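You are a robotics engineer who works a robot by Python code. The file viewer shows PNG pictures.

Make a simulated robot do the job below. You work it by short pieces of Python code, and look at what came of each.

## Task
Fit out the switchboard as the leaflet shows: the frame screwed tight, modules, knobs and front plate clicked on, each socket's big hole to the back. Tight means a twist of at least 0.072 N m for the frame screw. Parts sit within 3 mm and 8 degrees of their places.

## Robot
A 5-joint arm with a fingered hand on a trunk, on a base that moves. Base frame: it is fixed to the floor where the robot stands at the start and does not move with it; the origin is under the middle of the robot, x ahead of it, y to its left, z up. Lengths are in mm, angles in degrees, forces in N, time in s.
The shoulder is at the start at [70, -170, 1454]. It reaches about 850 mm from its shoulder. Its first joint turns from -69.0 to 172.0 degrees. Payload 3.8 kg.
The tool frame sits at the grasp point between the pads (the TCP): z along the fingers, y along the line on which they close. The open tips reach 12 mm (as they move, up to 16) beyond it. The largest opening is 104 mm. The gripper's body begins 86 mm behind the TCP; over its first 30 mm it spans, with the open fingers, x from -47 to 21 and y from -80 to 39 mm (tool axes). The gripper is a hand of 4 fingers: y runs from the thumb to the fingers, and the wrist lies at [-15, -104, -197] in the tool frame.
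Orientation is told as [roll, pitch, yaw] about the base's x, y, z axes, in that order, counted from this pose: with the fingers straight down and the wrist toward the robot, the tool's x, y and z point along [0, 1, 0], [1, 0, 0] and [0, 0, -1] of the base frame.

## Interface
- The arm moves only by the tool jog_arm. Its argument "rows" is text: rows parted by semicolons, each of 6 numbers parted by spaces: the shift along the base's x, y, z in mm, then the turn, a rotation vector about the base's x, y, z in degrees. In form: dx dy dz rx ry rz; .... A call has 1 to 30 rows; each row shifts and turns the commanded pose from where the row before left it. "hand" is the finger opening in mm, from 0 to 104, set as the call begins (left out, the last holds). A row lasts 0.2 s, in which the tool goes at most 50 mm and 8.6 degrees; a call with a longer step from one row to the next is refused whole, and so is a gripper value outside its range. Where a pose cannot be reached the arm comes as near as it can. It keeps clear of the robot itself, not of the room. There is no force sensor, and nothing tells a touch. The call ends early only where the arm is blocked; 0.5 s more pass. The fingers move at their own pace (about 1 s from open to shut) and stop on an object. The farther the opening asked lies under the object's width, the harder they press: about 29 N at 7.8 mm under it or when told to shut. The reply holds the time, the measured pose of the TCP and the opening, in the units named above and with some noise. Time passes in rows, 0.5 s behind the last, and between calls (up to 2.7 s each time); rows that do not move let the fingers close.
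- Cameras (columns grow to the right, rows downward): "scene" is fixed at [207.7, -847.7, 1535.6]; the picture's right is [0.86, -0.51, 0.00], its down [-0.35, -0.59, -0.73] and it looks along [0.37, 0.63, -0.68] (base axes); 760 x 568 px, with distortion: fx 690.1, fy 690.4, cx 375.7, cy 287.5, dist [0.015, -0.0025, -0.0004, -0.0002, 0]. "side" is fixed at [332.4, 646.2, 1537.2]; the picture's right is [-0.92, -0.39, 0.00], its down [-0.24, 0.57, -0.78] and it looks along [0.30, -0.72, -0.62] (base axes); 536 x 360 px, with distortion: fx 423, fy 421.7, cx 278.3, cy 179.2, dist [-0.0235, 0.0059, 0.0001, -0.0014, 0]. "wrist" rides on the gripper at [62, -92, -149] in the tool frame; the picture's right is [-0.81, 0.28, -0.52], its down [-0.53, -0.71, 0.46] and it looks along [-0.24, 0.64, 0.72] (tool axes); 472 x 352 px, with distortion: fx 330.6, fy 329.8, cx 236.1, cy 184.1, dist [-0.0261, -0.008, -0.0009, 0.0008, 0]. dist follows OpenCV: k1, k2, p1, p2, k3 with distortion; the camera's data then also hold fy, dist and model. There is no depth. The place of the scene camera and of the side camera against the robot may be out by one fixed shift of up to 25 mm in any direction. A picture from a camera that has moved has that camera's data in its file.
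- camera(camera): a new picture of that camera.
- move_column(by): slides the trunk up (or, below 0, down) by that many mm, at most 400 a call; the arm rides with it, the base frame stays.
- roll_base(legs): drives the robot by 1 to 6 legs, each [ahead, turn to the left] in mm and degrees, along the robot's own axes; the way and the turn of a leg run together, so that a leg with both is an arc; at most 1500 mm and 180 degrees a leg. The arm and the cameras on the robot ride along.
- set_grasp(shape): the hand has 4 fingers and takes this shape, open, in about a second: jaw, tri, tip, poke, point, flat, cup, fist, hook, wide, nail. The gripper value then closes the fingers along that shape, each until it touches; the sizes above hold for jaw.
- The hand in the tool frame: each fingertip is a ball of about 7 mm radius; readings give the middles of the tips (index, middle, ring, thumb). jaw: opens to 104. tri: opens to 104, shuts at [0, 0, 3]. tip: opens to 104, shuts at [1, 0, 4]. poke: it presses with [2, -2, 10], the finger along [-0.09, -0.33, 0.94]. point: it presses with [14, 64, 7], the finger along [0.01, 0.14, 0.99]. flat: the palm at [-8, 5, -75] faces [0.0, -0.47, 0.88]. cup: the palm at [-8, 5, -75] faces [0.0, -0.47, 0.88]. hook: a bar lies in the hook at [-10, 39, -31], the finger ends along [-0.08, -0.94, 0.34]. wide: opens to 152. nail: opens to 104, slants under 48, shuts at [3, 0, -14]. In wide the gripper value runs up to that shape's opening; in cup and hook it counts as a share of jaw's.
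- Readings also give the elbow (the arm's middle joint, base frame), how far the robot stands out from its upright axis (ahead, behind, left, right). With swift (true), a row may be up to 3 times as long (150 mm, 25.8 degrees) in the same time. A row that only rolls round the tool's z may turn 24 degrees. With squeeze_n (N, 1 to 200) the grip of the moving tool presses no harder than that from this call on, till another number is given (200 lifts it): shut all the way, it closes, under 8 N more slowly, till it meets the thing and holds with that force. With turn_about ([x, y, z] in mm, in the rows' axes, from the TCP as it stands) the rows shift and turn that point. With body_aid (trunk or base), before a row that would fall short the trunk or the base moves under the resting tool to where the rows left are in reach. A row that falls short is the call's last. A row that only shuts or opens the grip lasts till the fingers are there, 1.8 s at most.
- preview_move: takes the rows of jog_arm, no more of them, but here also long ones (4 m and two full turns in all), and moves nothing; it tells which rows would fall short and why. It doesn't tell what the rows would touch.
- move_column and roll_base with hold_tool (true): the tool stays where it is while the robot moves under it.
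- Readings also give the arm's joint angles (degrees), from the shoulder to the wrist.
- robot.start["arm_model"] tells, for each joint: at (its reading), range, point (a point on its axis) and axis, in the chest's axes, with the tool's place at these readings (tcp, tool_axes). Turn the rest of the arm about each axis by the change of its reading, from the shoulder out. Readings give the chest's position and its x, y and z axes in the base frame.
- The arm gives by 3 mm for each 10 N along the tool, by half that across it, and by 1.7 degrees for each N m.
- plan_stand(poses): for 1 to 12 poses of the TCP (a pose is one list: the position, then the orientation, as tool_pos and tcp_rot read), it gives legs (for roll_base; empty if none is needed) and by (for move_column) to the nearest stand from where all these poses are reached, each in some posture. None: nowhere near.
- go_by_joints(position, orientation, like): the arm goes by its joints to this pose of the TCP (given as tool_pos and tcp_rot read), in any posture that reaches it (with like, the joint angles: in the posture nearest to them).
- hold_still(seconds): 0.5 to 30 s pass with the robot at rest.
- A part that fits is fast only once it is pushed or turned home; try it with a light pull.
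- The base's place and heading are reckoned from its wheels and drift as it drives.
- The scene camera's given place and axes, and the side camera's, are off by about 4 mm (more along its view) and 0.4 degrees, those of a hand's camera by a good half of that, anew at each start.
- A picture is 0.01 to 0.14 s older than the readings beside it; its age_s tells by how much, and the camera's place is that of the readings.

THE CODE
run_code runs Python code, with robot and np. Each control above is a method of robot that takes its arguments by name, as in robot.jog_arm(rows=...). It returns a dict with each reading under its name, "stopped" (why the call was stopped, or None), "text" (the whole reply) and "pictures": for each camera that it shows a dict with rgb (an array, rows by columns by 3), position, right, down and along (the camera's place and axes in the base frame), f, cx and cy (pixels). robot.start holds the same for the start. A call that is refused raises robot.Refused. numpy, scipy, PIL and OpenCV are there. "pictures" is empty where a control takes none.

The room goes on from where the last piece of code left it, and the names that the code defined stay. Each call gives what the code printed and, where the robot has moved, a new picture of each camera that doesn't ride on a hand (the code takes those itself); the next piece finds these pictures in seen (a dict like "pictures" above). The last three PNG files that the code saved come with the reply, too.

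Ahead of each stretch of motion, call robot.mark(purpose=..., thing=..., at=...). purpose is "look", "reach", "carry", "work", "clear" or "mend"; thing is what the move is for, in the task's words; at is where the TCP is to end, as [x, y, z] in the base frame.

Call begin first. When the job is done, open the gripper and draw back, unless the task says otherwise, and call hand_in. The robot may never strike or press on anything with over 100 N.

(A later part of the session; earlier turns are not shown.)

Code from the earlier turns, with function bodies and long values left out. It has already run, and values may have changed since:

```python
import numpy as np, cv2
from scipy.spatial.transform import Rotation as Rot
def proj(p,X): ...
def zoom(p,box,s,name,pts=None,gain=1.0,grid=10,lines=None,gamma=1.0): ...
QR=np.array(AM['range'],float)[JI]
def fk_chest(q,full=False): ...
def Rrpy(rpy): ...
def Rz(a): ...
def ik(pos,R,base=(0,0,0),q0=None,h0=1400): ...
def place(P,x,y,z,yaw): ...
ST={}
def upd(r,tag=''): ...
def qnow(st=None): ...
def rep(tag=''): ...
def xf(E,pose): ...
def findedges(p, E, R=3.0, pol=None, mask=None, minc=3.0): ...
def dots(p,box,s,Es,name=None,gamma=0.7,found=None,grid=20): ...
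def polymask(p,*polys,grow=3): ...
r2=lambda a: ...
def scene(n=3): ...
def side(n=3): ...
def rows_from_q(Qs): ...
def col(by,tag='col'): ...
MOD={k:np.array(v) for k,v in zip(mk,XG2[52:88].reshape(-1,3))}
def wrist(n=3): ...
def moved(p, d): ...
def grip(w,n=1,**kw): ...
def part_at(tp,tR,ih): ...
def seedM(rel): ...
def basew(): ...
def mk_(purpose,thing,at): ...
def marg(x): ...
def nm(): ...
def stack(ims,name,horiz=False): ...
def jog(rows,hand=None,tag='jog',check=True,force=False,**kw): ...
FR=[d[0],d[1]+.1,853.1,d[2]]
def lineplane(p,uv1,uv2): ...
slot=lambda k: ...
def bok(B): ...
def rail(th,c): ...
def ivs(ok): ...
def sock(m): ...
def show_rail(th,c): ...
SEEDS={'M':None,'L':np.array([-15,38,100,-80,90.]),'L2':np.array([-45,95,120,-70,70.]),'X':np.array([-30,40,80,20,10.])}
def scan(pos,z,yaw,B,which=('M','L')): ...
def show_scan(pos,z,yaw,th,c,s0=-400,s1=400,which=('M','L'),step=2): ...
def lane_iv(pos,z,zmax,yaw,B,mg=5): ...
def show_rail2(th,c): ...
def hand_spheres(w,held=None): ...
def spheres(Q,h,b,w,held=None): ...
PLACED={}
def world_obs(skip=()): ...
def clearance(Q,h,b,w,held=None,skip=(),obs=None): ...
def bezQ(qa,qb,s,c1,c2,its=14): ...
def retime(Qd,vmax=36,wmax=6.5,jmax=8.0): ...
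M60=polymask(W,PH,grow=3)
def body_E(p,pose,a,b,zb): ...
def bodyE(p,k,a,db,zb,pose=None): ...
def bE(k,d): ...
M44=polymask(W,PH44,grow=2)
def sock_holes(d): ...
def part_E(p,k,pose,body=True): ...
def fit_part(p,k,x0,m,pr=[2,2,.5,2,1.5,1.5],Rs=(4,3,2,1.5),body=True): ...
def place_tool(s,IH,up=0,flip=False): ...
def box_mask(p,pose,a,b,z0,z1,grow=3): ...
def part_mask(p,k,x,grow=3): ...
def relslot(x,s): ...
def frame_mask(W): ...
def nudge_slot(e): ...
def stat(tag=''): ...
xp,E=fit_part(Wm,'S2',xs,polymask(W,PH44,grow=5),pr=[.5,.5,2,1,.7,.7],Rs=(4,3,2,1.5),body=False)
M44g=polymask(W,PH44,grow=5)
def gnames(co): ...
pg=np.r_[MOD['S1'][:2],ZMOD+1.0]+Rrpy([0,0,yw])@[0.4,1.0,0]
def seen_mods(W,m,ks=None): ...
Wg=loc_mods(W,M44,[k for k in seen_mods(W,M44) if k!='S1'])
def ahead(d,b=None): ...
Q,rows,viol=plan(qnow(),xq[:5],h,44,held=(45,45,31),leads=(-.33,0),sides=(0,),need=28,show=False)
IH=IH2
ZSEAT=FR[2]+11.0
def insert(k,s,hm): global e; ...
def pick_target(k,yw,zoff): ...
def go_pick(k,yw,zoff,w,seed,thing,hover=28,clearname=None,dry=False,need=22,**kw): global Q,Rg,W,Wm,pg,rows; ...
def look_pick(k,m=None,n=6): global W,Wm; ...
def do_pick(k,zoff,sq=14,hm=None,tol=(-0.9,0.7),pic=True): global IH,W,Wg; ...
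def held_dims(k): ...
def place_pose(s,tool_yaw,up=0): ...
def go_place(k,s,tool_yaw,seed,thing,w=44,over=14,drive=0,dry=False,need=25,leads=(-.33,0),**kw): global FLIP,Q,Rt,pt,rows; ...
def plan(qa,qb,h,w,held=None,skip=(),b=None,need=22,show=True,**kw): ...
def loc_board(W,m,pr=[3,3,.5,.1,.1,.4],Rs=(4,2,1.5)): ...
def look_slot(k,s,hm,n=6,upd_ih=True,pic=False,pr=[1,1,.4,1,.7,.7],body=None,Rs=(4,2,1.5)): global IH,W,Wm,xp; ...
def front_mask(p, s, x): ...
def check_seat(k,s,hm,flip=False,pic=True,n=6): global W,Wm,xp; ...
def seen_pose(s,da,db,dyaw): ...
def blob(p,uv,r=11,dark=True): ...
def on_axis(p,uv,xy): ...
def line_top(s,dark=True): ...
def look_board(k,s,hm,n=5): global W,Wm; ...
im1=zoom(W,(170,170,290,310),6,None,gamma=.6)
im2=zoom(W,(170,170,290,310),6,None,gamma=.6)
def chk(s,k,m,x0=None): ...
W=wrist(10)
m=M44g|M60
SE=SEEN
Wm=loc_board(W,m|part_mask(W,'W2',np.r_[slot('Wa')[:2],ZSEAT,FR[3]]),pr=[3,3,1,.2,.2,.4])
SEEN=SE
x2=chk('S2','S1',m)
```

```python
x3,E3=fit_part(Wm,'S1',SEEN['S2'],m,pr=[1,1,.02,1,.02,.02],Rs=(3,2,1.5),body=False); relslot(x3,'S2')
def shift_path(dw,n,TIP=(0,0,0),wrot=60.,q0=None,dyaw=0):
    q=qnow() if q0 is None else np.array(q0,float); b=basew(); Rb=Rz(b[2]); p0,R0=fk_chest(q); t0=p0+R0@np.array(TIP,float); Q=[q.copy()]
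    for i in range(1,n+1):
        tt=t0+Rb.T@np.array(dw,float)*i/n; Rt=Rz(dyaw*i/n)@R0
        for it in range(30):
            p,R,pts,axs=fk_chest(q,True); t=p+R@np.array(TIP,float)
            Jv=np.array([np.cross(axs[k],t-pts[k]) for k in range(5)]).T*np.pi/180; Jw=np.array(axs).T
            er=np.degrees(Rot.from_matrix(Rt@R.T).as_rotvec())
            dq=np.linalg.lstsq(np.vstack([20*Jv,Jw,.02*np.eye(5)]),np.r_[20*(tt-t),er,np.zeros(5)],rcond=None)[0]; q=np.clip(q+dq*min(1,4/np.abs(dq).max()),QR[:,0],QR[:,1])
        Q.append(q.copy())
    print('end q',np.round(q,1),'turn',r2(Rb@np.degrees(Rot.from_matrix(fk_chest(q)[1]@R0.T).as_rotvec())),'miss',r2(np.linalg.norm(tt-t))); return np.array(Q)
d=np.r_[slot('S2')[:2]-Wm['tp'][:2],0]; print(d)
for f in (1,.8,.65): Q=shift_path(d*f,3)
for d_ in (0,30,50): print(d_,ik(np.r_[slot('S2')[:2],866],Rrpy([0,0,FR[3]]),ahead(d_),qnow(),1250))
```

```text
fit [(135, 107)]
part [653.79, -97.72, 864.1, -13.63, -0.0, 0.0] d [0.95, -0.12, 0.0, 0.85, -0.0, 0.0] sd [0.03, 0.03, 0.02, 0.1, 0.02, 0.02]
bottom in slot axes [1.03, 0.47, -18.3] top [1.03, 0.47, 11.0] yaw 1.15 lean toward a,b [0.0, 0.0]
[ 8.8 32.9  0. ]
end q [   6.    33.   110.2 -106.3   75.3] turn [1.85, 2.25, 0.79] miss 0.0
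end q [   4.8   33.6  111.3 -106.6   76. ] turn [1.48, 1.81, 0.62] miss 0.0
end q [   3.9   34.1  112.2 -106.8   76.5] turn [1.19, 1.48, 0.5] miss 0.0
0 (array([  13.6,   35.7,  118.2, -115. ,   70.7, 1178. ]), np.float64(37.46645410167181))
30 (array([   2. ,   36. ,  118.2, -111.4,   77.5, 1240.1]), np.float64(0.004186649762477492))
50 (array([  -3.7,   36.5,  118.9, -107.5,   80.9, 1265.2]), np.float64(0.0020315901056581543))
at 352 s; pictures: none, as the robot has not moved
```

```python
robot.mark(**mk_('work','white switch module',Wm['tp']-[0,0,4]))
def both(tag,hm):
    global W,Wm,SEEN
    stat(tag); W=wrist(8); SE=SEEN; SEEN={}; Wm=loc_board(W,hm|part_mask(W,'W2',np.r_[slot('Wa')[:2],ZSEAT,FR[3]]),pr=[3,3,1,.2,.2,.4]); SEEN=SE
    print('tcp over frame',r2(Wm['tp'][2]-FR[2])); x2=chk('S2','S1',hm); line_top('Wa'); return zoom(W,(100,140,290,320),4,None,gamma=.6)
col(-5.0); grip(0,1,squeeze_n=5); i1=both('pinch',M44g)
col(3.5); i2=both('pull',M44g)
stack([i1,i2],nm(),True)
```

```text
grip 0 gap 37.3 tips [[9.5, 23.9, 3.6], [-9.2, 23.7, 3.8], [-25.4, -7.2, -60.3], [-0.7, -27.3, 2.0]] t 353.7
pinch t 353.7 z 865.4 rot [-0.1, 0.2, -14.8] gap 37.3 tips [9.5, 23.9, 3.6] [-9.2, 23.7, 3.8] [-0.7, -27.3, 2.0] trunk 225.0
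fit [(48, 40), (63, 63), (24, 8)]
[0.63, -0.68, 0.6, -0.08, 0.41, 0.01] tcp [ 644.2 -130.9  865.8] [ -0.3   0.6 -15.2]
tcp over frame 12.74
fit [(133, 123)]
part [653.56, -97.2, 864.78, -14.22, -1.99, 1.12] d [0.71, 0.39, 0.68, 0.26, -1.99, 1.12] sd [0.08, 0.05, 0.16, 0.1, 0.21, 0.16]
bottom in slot axes [0.11, -0.11, -17.6] top [0.67, 0.91, 11.68] yaw 0.56 lean toward a,b [1.1, 2.0]
line [235.66, 244.92] 55 top 11.66 miss 0.06
pull t 354.4 z 867.1 rot [-0.1, 0.2, -14.8] gap 35.2 tips [8.1, 23.3, 4.0] [-8.0, 24.4, 4.4] [-0.2, -26.6, 3.5] trunk 221.0
fit [(47, 40), (63, 63), (24, 7)]
[1.12, 0.51, 0.78, -0.18, 0.44, 0.03] tcp [ 644.3 -130.9  867.2] [ -0.4   0.6 -15.2]
tcp over frame 14.08
fit [(133, 126)]
part [653.56, -97.28, 864.77, -14.21, -1.81, 1.12] d [0.71, 0.31, 0.67, 0.27, -1.81, 1.12] sd [0.08, 0.05, 0.16, 0.1, 0.22, 0.16]
bottom in slot axes [0.13, -0.09, -17.61] top [0.69, 0.84, 11.67] yaw 0.57 lean toward a,b [1.1, 1.82]
line [234.36, 245.81] 54 top 11.60 miss 0.12
at 354 s; pictures: scene, side, v122.png
```

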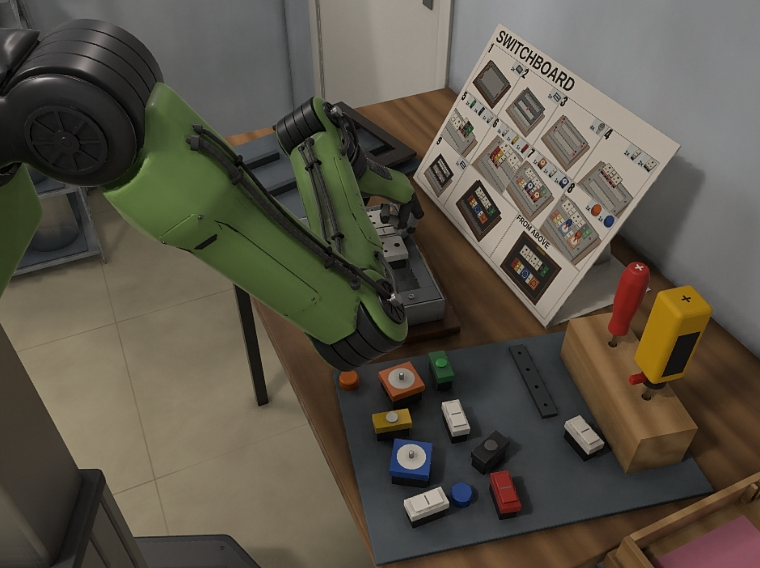

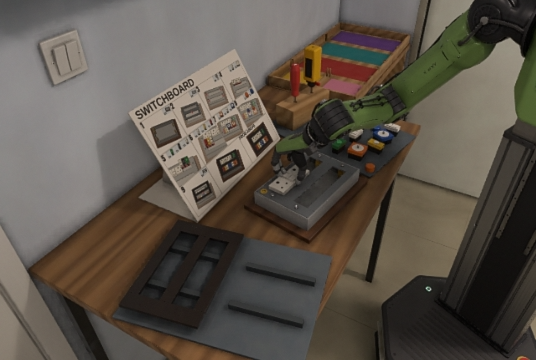

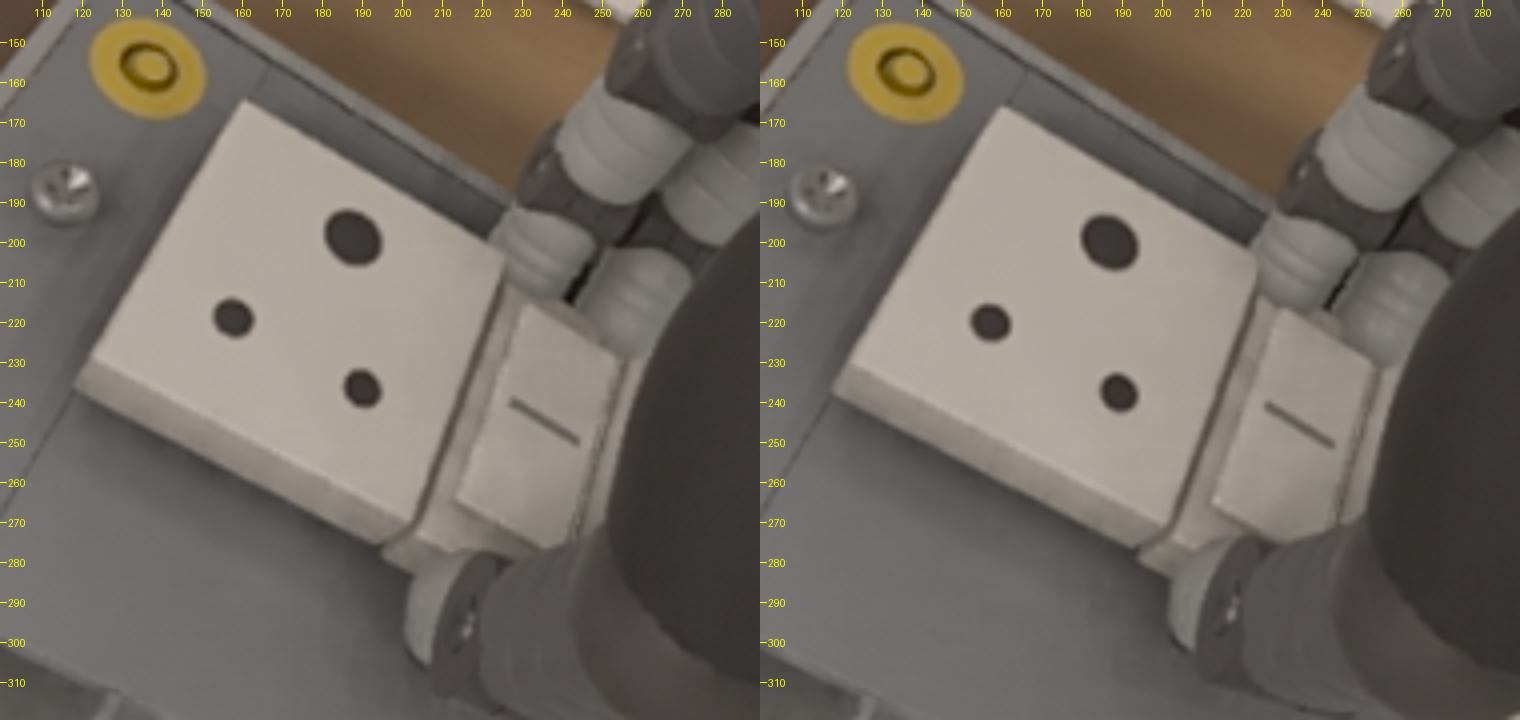

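```python
PLACED['Wa']='W2'
robot.mark(**mk_('mend','socket module',np.r_[slot('S2')[:2]+(Rz(FR[3])@[0,-10,0])[:2],876.5]))
grip(48,1,squeeze_n=14)
col(14.5); stat()
d=np.r_[slot('S2')[:2]+(Rz(FR[3])@[-2,-9,0])[:2]-Wm['tp'][:2],0]; Q=shift_path(d,3); jog(rows_from_q(Q),hand=16); rep()
W=wrist(6); SE=SEEN; SEEN={}; Wm=loc_board(W,M44g|part_mask(W,'S1',np.r_[slot('S2')[:2],ZSEAT,FR[3]]),pr=[3,3,1,.2,.2,.4]); SEEN=SE
print('tcp in slot axes',r2(Rz(FR[3]).T@(Wm['tp']-slot('S2'))))
zoom(W,(100,140,290,340),4,nm(),gamma=.6)
```

```text
grip 48 gap 47.2 tips [[8.2, 31.3, 4.8], [-8.4, 30.7, 4.0], [-24.9, -7.7, -56.5], [0.7, -31.7, 2.9]] t 355.6
 t 356.4 z 884.8 rot [-0.2, 0.0, -14.8] gap 47.5 tips [8.2, 31.3, 4.8] [-8.4, 30.7, 4.0] [0.7, -31.7, 2.9] trunk 207.0
end q [   4.4   33.7  111.8 -106.8   76.3] turn [1.47, 1.82, 0.62] miss 0.0
 t 357.5 tcp [644.7, -101.2, 883.1] [0.6, 2.2, -14.1] gap 16.8 q [   4.3   33.6  111.9 -106.9   76. ] h 1278.0 base [  86.3 -287.8   61.6] model err [-0.9  1.2  0.3] [0.08, 0.01, -0.06] 
fit [(39, 31), (65, 64), (24, 8)]
[0.88, -0.4, 0.16, -0.26, 0.31, 0.03] tcp [ 647.8 -106.2  882.8] [  0.3   2.5 -14.5]
tcp in slot axes [-2.56, -9.3, 29.65]
at 357 s; pictures: scene, side, v123.png
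```

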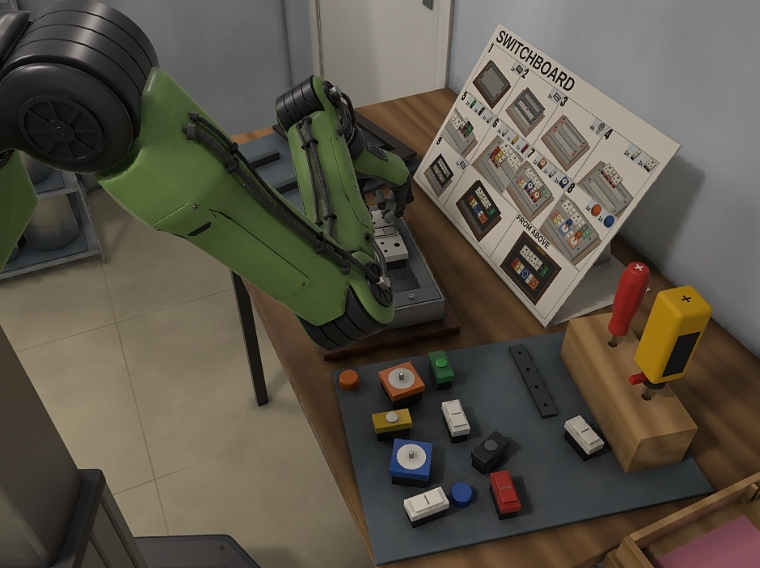

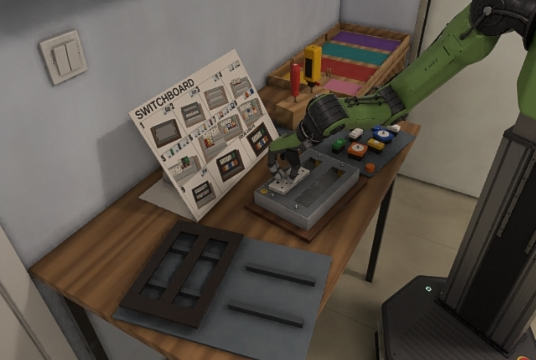

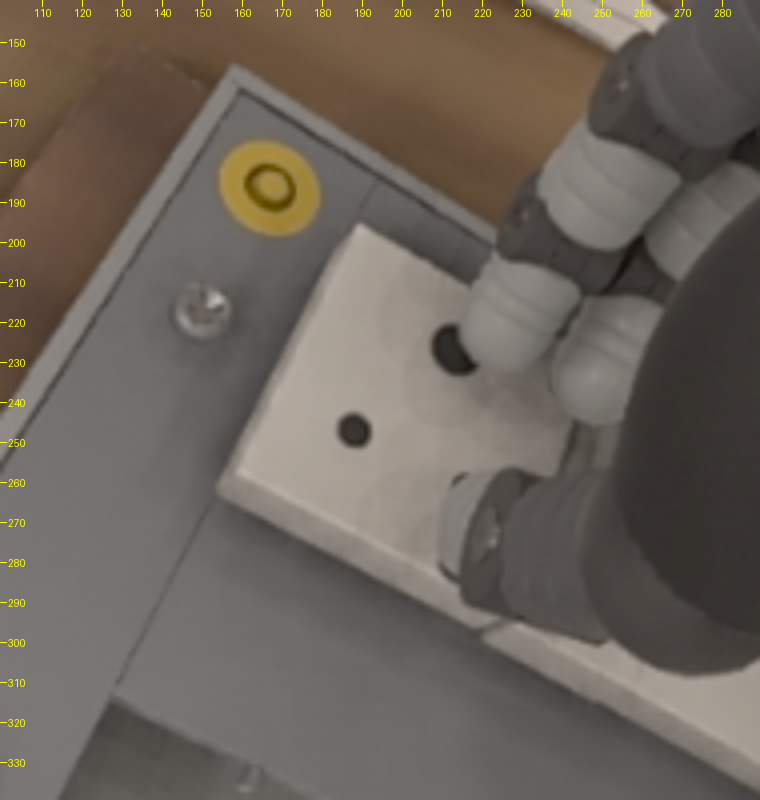

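```python
z1=Wm['tp'][2]; col(-11.7); stat('press')
MP=M44g|polymask(W,np.array([(208,255),(215,215),(230,195),(260,200),(260,300),(210,292)]),grow=3)
def both2(hm):
    global W,Wm,SEEN
    W=wrist(8); SE=SEEN; SEEN={}; Wm=loc_board(W,hm,pr=[3,3,1,.2,.2,.4]); SEEN=SE
    print('tcp over frame',r2(Wm['tp'][2]-FR[2])); return chk('S2','S1',hm)
x2=both2(MP); print('compression',11.7-(z1-Wm['tp'][2])); i1=zoom(W,(130,140,290,340),4,None,gamma=.6)
robot.mark(**mk_('clear','socket module',Wm['tp']+[0,0,50]))
col(55); x2=both2(MP); i2=zoom(W,(100,160,290,352),4,None,gamma=.6); stack([i1,i2],nm(),True)
```

```text
press t 358.3 z 877.8 rot [1.0, 1.8, -14.0] gap 15.5 tips [7.8, 15.0, 3.2] [-7.8, 15.1, 3.6] [0.7, -16.3, 2.6] trunk 218.0
fit [(37, 30), (59, 59), (24, 8)]
[0.26, 0.08, 0.03, -0.27, 0.3, -0.01] tcp [ 648.3 -106.4  876.8] [  0.7   2.1 -14.4]
tcp over frame 23.69
fit [(69, 68)]
part [653.49, -98.18, 862.98, -14.39, -0.1, 0.89] d [0.65, -0.59, -1.12, 0.09, -0.1, 0.89] sd [0.18, 0.13, 0.45, 0.15, 0.32, 0.31]
bottom in slot axes [0.4, -0.1, -19.41] top [0.86, -0.05, 9.88] yaw 0.39 lean toward a,b [0.89, 0.1]
compression 5.740637509295151
fit [(36, 23), (85, 85), (24, 9)]
[1.35, 0.6, -0.76, -0.18, 0.37, -0.11] tcp [ 647.7 -106.8  925.5] [  0.4   2.7 -14.5]
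tcp over frame 72.38
fit [(116, 114)]
part [653.14, -98.12, 863.39, -14.39, 0.05, 1.31] d [0.3, -0.53, -0.71, 0.09, 0.05, 1.31] sd [0.12, 0.1, 0.38, 0.13, 0.34, 0.28]
bottom in slot axes [-0.17, -0.07, -19.0] top [0.5, -0.09, 10.29] yaw 0.39 lean toward a,b [1.31, -0.04]
at 360 s; pictures: scene, side, v124.png
```

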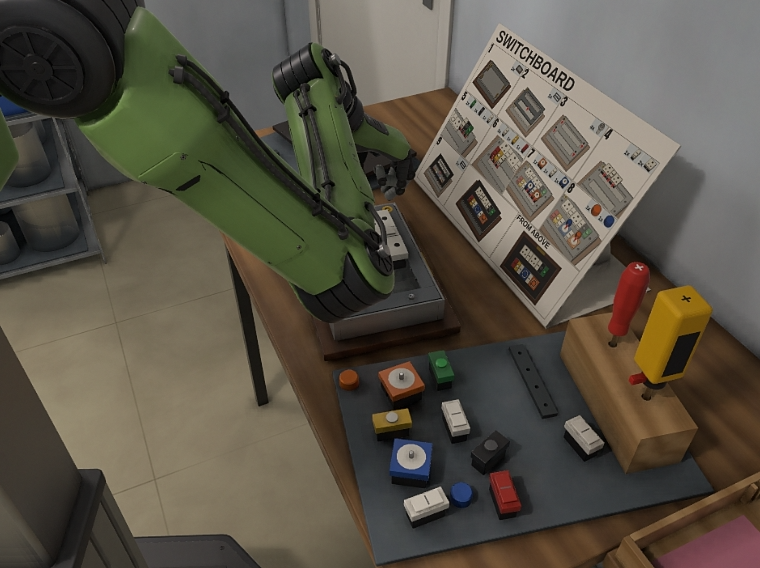

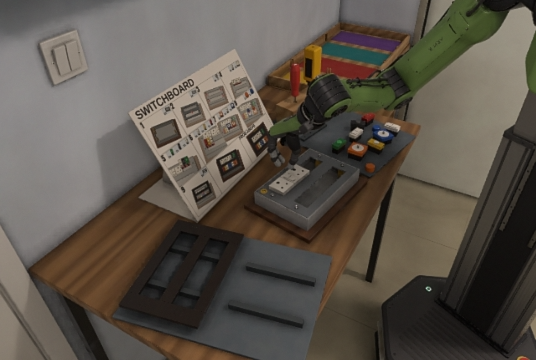

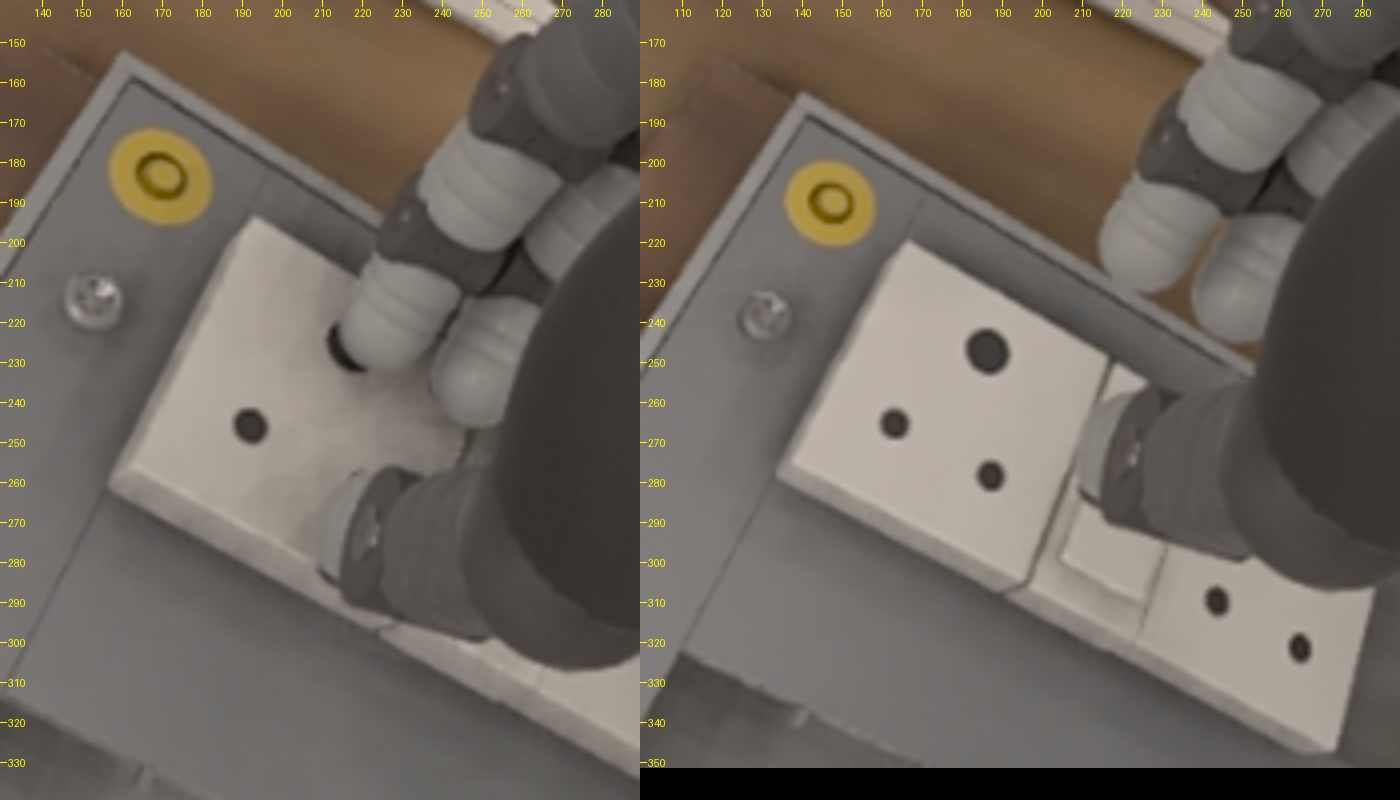

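```python
SEEN['S2']=seen_pose('S2',0.1,0.15,0.39)
for d_ in (-240,-250,-260,-270,-280):
    b=ahead(d_); print(d_,b)
    for nm_,p_,yw,sd in (('black',np.r_[MOD['black'][:2],835],MOD['black'][2]+90,seedM(42)),('slot',np.r_[slot('black')[:2],863],FR[3]+90,seedM(14)),('W4 L',np.r_[MOD['W4'][:2],837],MOD['W4'][2],SEEDS['L'])):
        xq,e_=ik(p_,Rrpy([0,0,yw]),b,sd,1300); print('   ',nm_,xq,r2(e_),'mg',r2(marg(xq)),*clearance(xq[:5],xq[5],b,30 if nm_!='W4 L' else 54,skip=(nm_.split()[0],)))
```

```text
-240 [ -29.1 -500.    61.2]
    black [ -61.1   89.5   76.3   37.6   53.4 1294.6] 0.0 mg 4.9 [4.4] [('tip', 'W1')]
    slot [ -46.9  129.3   85.1   15.8  118.5 1115.7] 0.0 mg 17.68 [-2.1] [('tip', 'box')]
    W4 L [ -52.8   60.7  123.8  -74.1  118.8 1319.6] 0.0 mg 13.18 [5.] [('tip', 'knobblue')]
-250 [ -34.  -508.8   61.2]
    black [ -60.6   90.7   76.3   37.6   54.7 1289. ] 0.0 mg 5.41 [4.4] [('tip', 'W1')]
    slot [ -46.4  131.    83.1   18.1  120.2 1100.8] 0.0 mg 16.0 [-2.1] [('tip', 'box')]
    W4 L [ -48.8   56.8  121.9  -74.3  113.7 1326.9] 0.01 mg 17.18 [5.] [('tip', 'knobblue')]
-260 [ -38.8 -517.5   61.2]
    black [ -60.1   91.9   76.3   37.7   56.  1283.1] 0.0 mg 5.93 [4.4] [('tip', 'W1')]
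    slot [ -46.   132.7   80.9   20.6  121.9 1084.6] 0.01 mg 14.33 [-2.1] [('tip', 'box')]
    W4 L [ -45.4   53.8  120.1  -74.5  109.6 1332.8] 0.0 mg 20.59 [5.] [('tip', 'knobblue')]
-270 [ -43.6 -526.3   61.2]
    black [ -59.5   93.1   76.2   37.8   57.3 1276.9] 0.0 mg 6.46 [4.4] [('tip', 'W1')]
    slot [ -45.5  134.4   78.4   23.4  123.7 1066.6] 0.0 mg 12.63 [-2.1] [('tip', 'box')]
    W4 L [ -42.4   51.4  118.5  -74.7  106.2 1337.5] 0.0 mg 23.64 [5.] [('tip', 'knobblue')]
-280 [ -48.4 -535.    61.2]
    black [ -59.    94.3   76.1   38.    58.6 1270.5] 0.0 mg 6.99 [4.4] [('tip', 'W1')]
    slot [ -45.   136.1   75.6   26.6  125.5 1046.3] 0.0 mg 10.89 [-2.1] [('tip', 'box')]
    W4 L [ -39.6   49.4  117.1  -75.   103.2 1341.2] 0.0 mg 26.44 [5.] [('tip', 'knobblue')]
at 360 s; pictures: none, as the robot has not moved
```

```python
Dn=side(8); b=ahead(-250); fp=lambda b:place([[272,200,0],[272,-200,0],[170,-309,0],[-170,-309,0],[-272,-200,0],[-272,200,0],[-170,309,0],[170,309,0],[272,200,0]],b[0],b[1],100,b[2])
zoom(Dn,(336,0,536,360),3,nm(),gamma=.7,lines=[proj(Dn,fp(b)),proj(Dn,fp(basew()))])
def go_pick(k,yw,zoff,w,seed,thing,hover=28,drive=0,dry=False,need=22):
    global pg,Rg,Q,rows
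    pg,Rg=pick_target(k,yw,zoff); b=ahead(drive); xg,e=ik(pg,Rg,b,seed,1300); print('pick',xg,r2(e),'mg',r2(marg(xg))); assert e<.3
    h=ST['chest position'][2]; hh=min(1486,xg[5]+hover); up=max(0,hh-h); up=0 if up<3 else up
    if drive:
        Bs_=[ahead(d) for d in np.linspace(0,drive,8)]; c=min((clearance(qnow(),h+up,bb,w)[0][0],clearance(qnow(),h+up,bb,w)[1][0]) for bb in Bs_); print('drive clearance',c); assert c[0]>25
    Q,rows,viol=plan(qnow(),xg[:5],h+up,w,b=b,need=need,show=3)
    if dry: return
    assert viol<6
    robot.mark(**mk_('reach',thing,pg))
    if up: col(up)
    if drive:
        r=upd(robot.roll_base(legs=[[float(drive),0]]),'base'); assert not r['stopped'],r['text']
    jog(rows,hand=w,squeeze_n=14)
    d=ST['tool_pos'][2]-pg[2]-hover
    if d>12: col(-d)
    rep(); return look_pick(k)
go_pick('black',MOD['black'][2]+90,-1.3,30,seedM(42),'black module',drive=-250,dry=True)
```

```text
pick [ -60.6   90.7   76.5   37.5   54.7 1288.6] 0.0 mg 5.42
drive clearance (np.float64(47.153194805938355), ('tip', 'W2'))
plan cost 9.3 viol 0.2 rows 21 maxstep 14 mm 7.5 deg 8.4 joint
   0 [ 527. -327.  927.] tilt 2 [   4.   34.  112. -106.   76.] 69 tip orange-shaft
   1 [ 531. -330.  922.] tilt 2 [   1.   35.  112. -102.   76.] 66 tip orange-shaft
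   2 [ 535. -334.  918.] tilt 3 [ -2.  36. 113. -97.  75.] 63 tip orange-shaft
   3 [ 541. -338.  914.] tilt 5 [ -5.  38. 114. -91.  75.] 57 tip orange-shaft
   6 [ 558. -355.  902.] tilt 11 [-16.  47. 114. -71.  73.] 37 tip orange-shaft
   9 [ 573. -374.  889.] tilt 15 [-27.  58. 109. -47.  70.] 33 tip orange-shaft
   12 [ 580. -398.  877.] tilt 14 [-38.  70. 102. -22.  67.] 29 tip W1
   15 [ 579. -429.  871.] tilt 10 [-47.  81.  93.   2.  64.] 22 tip W1
   18 [ 573. -467.  870.] tilt 5 [-55.  88.  84.  23.  59.] 22 tip W1
   20 [ 566. -495.  871.] tilt 1 [-59.  90.  79.  33.  56.] 22 tip W1
   21 [ 563. -508.  871.] tilt 0 [-61.  91.  76.  37.  55.] 25 tip black
at 360 s; pictures: v125.png
```

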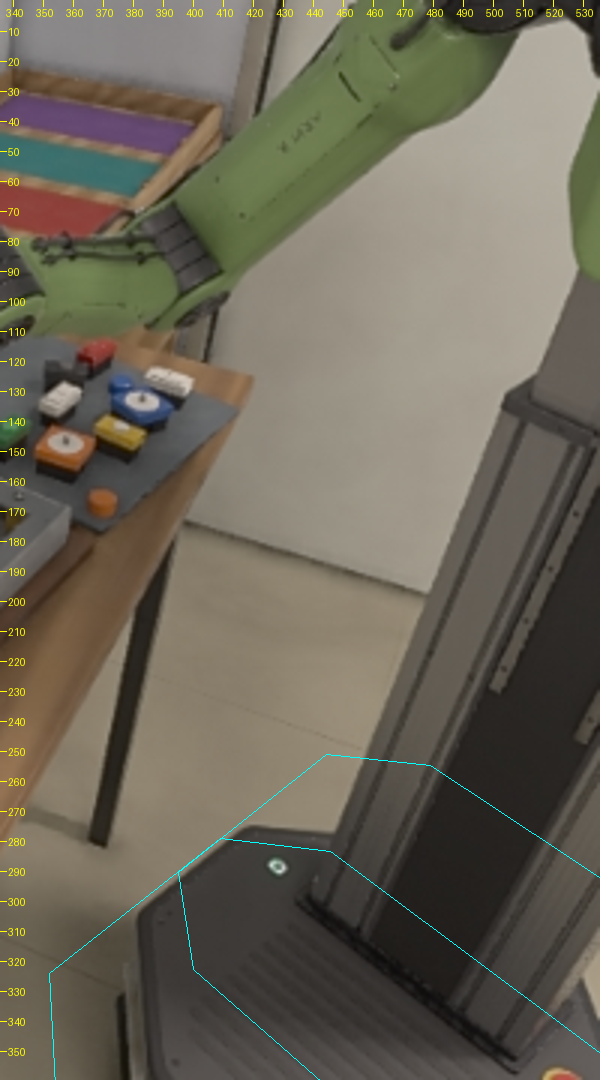

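```python
PH30=np.array([(432,420),(440,385),(465,350),(505,305),(560,250),(612,225),(640,200),(700,195),(760,220),(944,260),(944,704),(870,704),(770,610),(720,535),(600,610),(545,635),(440,610),(408,585),(410,545),(440,522),(500,520),(510,490),(480,478),(470,445)])/2
M30=polymask(W,PH30,grow=3)
_lp=look_pick
def look_pick(k,m=None,n=6): return _lp(k,(M30|M44) if ST['finger_gap']<40 else (M60|M44),n)
off=go_pick('black',MOD['black'][2]+90,-1.3,30,seedM(42),'black module',drive=-250)
stack([dots(Wm,(0,0,330,352),3,[np.vstack(Wm['E'])],None,gamma=.55),zoom(Wm,(140,170,290,340),6,None,gamma=.4,lines=[np.vstack([PH30,PH30[:1]])])],nm(),True)
```

```text
pick [ -60.6   90.7   76.5   37.5   54.7 1288.6] 0.0 mg 5.42
drive clearance (np.float64(47.153194805938355), ('tip', 'W2'))
 t 366.0 tcp [561.0, -507.1, 871.2] [0.0, -0.1, 103.9] gap 29.0 q [-60.5  90.7  76.3  37.9  54.8] h 1324.4 base [ -36.2 -511.1   61.5] model err [ 0.8 -0.1  0.2] [-0.07, -0.21, 0.02] 
fit [(17, 17), (0, 0), (64, 50), (53, 53), (74, 59), (101, 87), (75, 75), (26, 17)]
[1.07, 1.67, -0.05, 0.09, 0.04, 0.1] tcp [ 562.2 -509.8  870.4] [  0.1  -0.2 103.6]
['W1', 'green', 'red', 'orange', 'W4', 'blue', 'yellow', 'black'] off [-1.25, 0.64, 34.58] yaw err 0.05
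at 366 s; pictures: scene, side, v126.png
```

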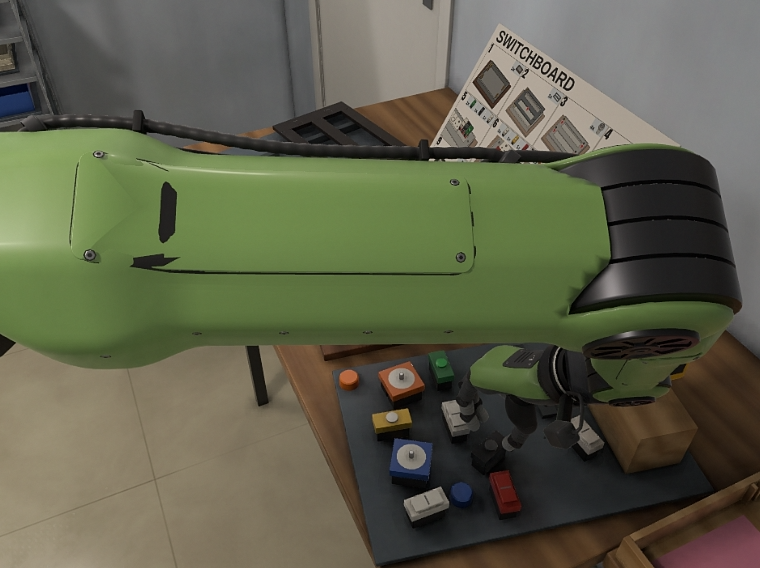

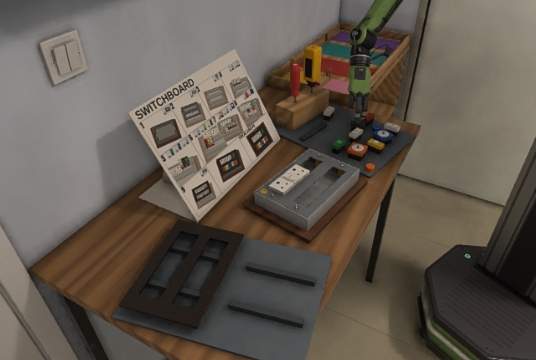

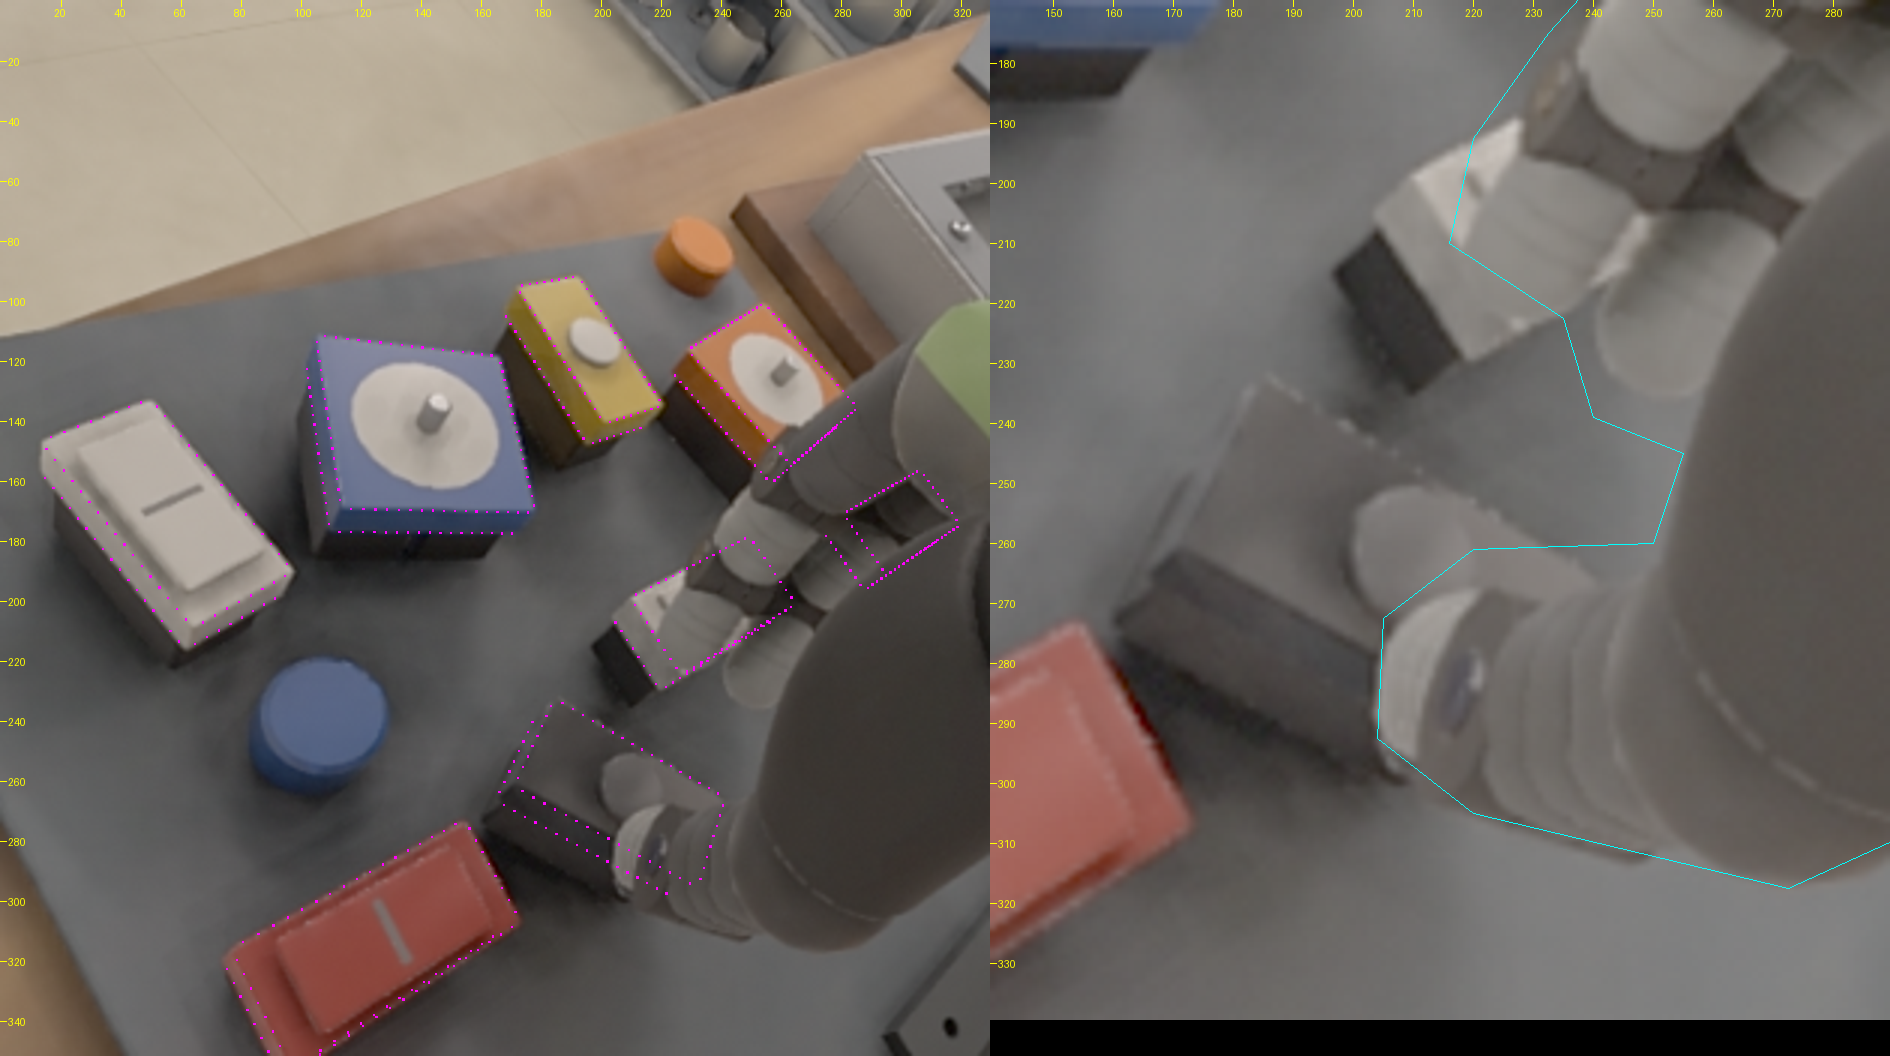

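```python
findedges.__defaults__=(3.,None,None,1.5)
PH22=np.array([(428,440),(436,400),(460,360),(500,310),(560,250),(612,225),(640,200),(700,195),(760,220),(944,260),(944,704),(870,704),(770,610),(720,535),(600,610),(545,625),(440,595),(415,570),(418,530),(445,508),(505,510),(510,490),(480,490),(465,460)])/2
M22=polymask(W,PH22,grow=2)
do_pick('black',-1.3,sq=14,hm=M22|M30,pic=False)
W=wrist(20); Wg=moved(W,np.r_[Wg['tp']-W['tp'],0,0,0]); x=part_at(Wg['tp'],Wg['tR'],IH)
stack([zoom(Wg,(170,190,270,300),9,None,gamma=.35),dots(Wg,(170,190,270,300),9,[xf(part_E(Wg,'black',x),x)],None,gamma=.35)],nm(),True)
```

```text
t 367.1 z 835.4 rot [0.1, -0.1, 103.9] gap 29.2 tips [8.1, 21.6, 4.6] [-7.9, 22.1, 4.4] [0.2, -23.2, 3.1] trunk 199.0
fit [(0, 0), (0, 0), (74, 63), (58, 54), (75, 57), (102, 71), (75, 75), (17, 10)]
[1.03, 0.97, -0.61, 0.1, 0.06, 0.04] tcp [ 562.5 -510.   834.3] [  0.2  -0.2 103.6]
off [-0.92, 1.02, -1.5]
grip 0 gap 17.7 tips [[8.6, 16.4, 4.3], [-9.4, 15.9, 3.7], [-24.7, -6.7, -60.0], [-0.2, -16.2, 2.9]] t 368.4
fit [(0, 0), (0, 0), (71, 61), (58, 55), (74, 57), (102, 71), (75, 75)]
[0.93, 0.89, -0.59, 0.1, 0.02, 0.02] tcp [ 562.4 -510.3  834. ] [  0.1  -0.2 103.5]
fit [(28, 24)]
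part [562.66, -507.85, 835.85, 14.29, -0.06, 0.1] d [-0.5, 0.95, 0.0, 0.75, -0.06, 0.1] sd [0.07, 0.19, 0.12, 0.45, 0.29, 0.17]
in hand [-0.83, 2.33, -1.8] yaw in hand 0.76
at 369 s; pictures: scene, side, v127.png
```

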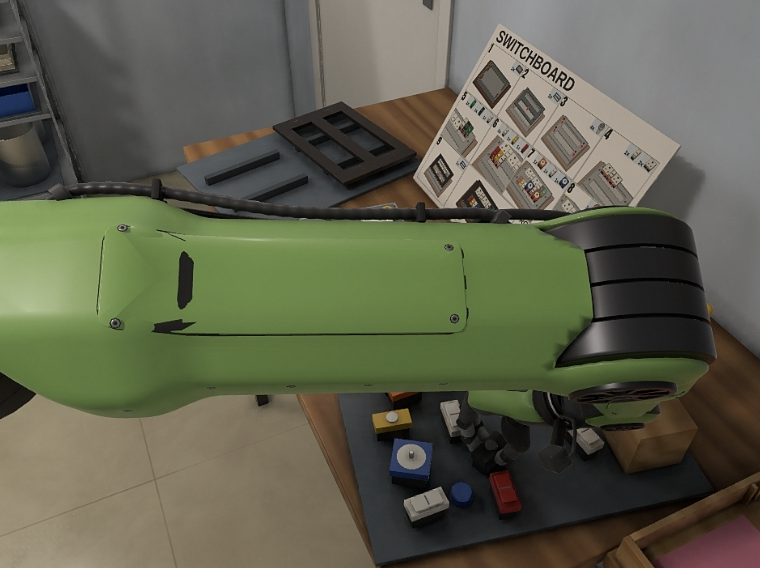

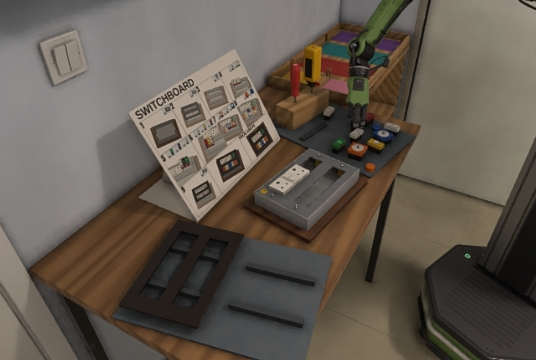

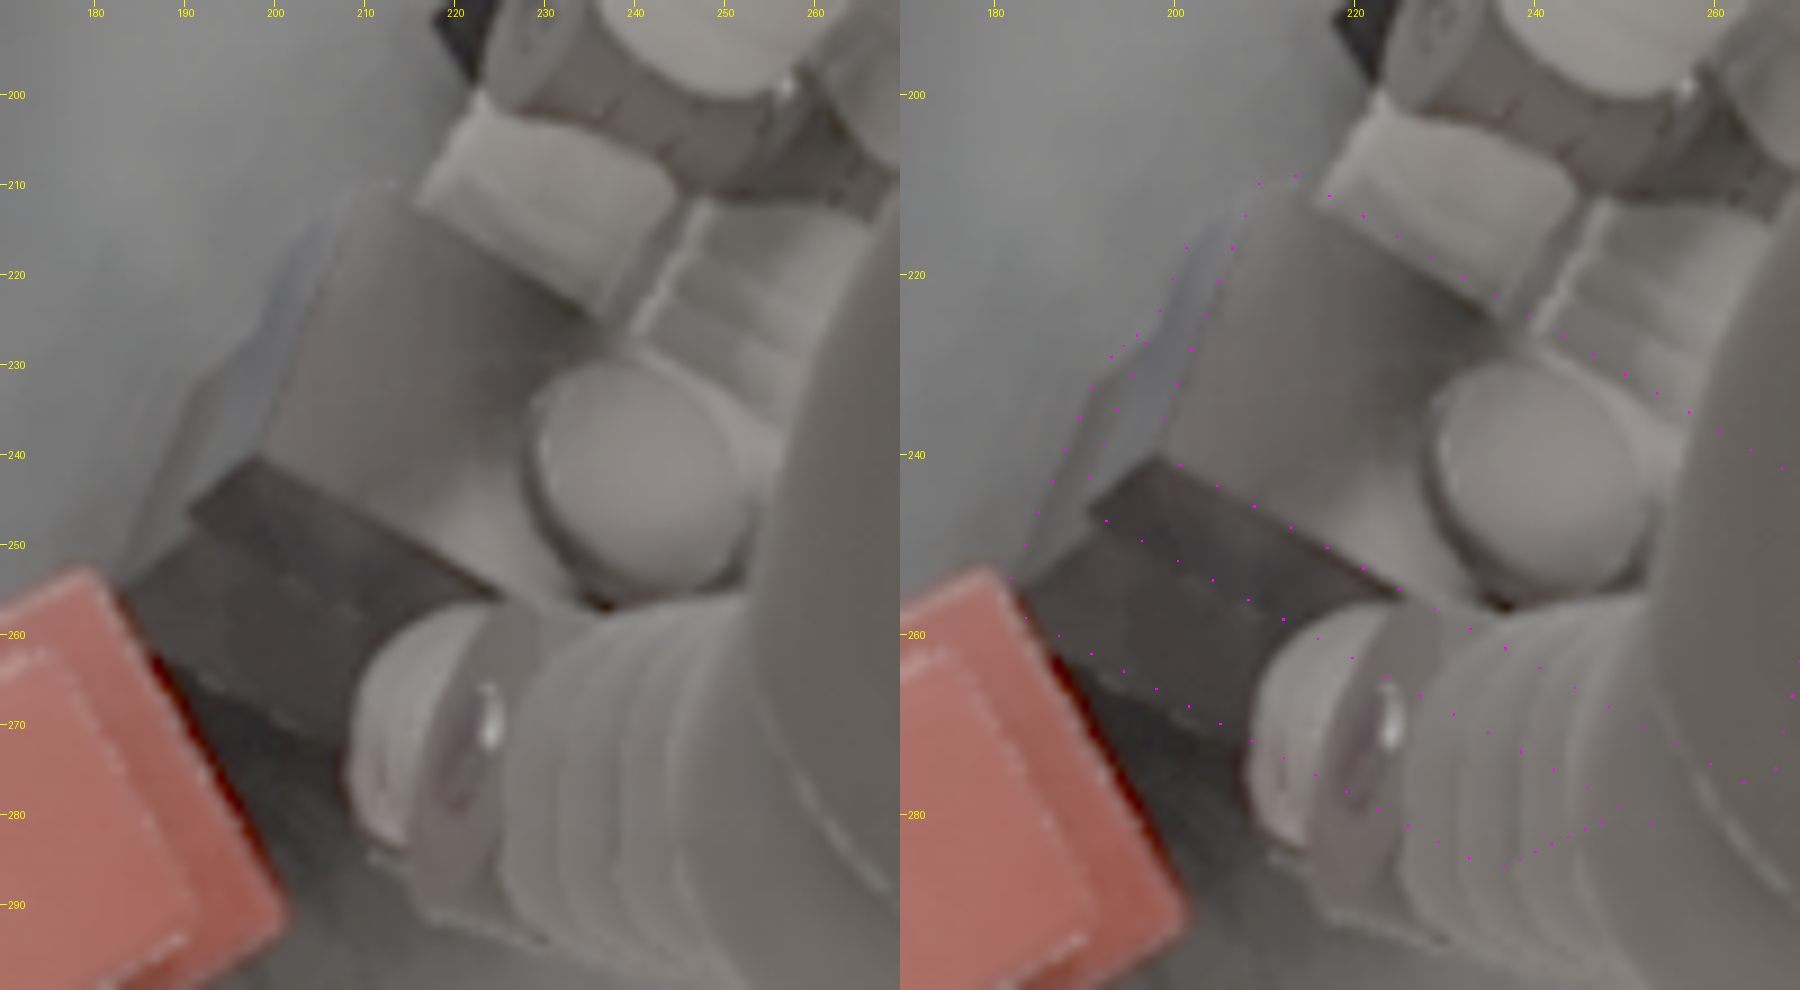

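```python
PH22=np.array([(430,424),(446,396),(452,370),(500,310),(560,250),(612,225),(640,200),(700,195),(760,220),(944,260),(944,704),(870,704),(770,610),(720,535),(600,610),(545,625),(436,585),(416,565),(417,535),(436,514),(503,510),(510,470),(478,448)])/2
M22=polymask(W,PH22,grow=1); M22g=polymask(W,PH22,grow=4)
go_place('black','black',FR[3]+90,seedM(14),'black module',w=20,over=9)
e=look_slot('black','black',M22,n=16,pr=[1,1,.4,1,.7,.7],Rs=(6,4,2,1.5)); print(r2(IH[0]))
stack([dots(Wm,(0,40,330,352),3,[np.vstack(Wm['E'])],None,gamma=.55),dots(Wm,(170,190,270,300),8,[xf(part_E(Wm,'black',xp),xp)],None,gamma=.4)],nm(),True)
```

```text
place [619.7, -219.58, 862.29] [ 0.  -0.2 74.5] [ -46.5  130.9   83.7   17.   120.7 1101.9] 0.0 mg 16.1
plan cost 7.7 viol 0.5 rows 13 maxstep 37 mm 2.8 deg 5.9 joint
   0 [ 562. -511.  835.] tilt 0 [-60.  91.  76.  38.  55.] 3 held table
   1 [ 579. -508.  843.] tilt 1 [-60.  92.  74.  38.  58.] 11 held table
   2 [ 598. -498.  855.] tilt 2 [-59.  95.  73.  38.  63.] 23 held W1
   3 [ 612. -478.  871.] tilt 3 [-58.  98.  72.  37.  68.] 31 held W1
   6 [ 627. -392.  924.] tilt 3 [-54. 107.  75.  33.  85.] 62 held green
   9 [ 625. -303.  984.] tilt 3 [-50. 119.  80.  26. 103.] 102 held box
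   12 [ 621. -235. 1037.] tilt 1 [-47. 129.  83.  19. 117.] 151 held S2
   13 [ 620. -220. 1049.] tilt 0 [-46. 131.  84.  17. 121.] 159 held S2
tcp [ 618.7 -219.9 1048.8] down -159.17590680611602
 t 373.9 tcp [616.8, -218.1, 889.9] [-0.1, -0.1, 75.0] gap 17.4 q [-46.7 131.1  83.7  16.9 120.6] h 1131.2 base [ -35.6 -511.3   61.5] model err [-0.2 -2.  -0.5] [0.08, 0.08, -0.01] 
fit [(128, 67), (142, 134), (0, 0), (25, 19), (52, 31)]
[0.14, 2.15, 0.74, -0.22, 0.21, 0.09] tcp [ 618.7 -219.4  891.1] [ 0.   0.2 74.7]
fit [(40, 30)]
part [620.28, -218.03, 892.97, -14.82, -2.33, -0.1] d [0.13, -0.66, 0.06, -0.27, -1.85, -0.09] sd [0.16, 0.21, 0.39, 0.41, 0.24, 0.27]
bottom in slot axes [-0.63, -1.85, 10.59] top [-0.68, -0.66, 39.87] yaw -0.04 lean toward a,b [-0.1, 2.33]
[-1.13, 1.73, -1.86]
at 374 s; pictures: scene, side, v128.png
```

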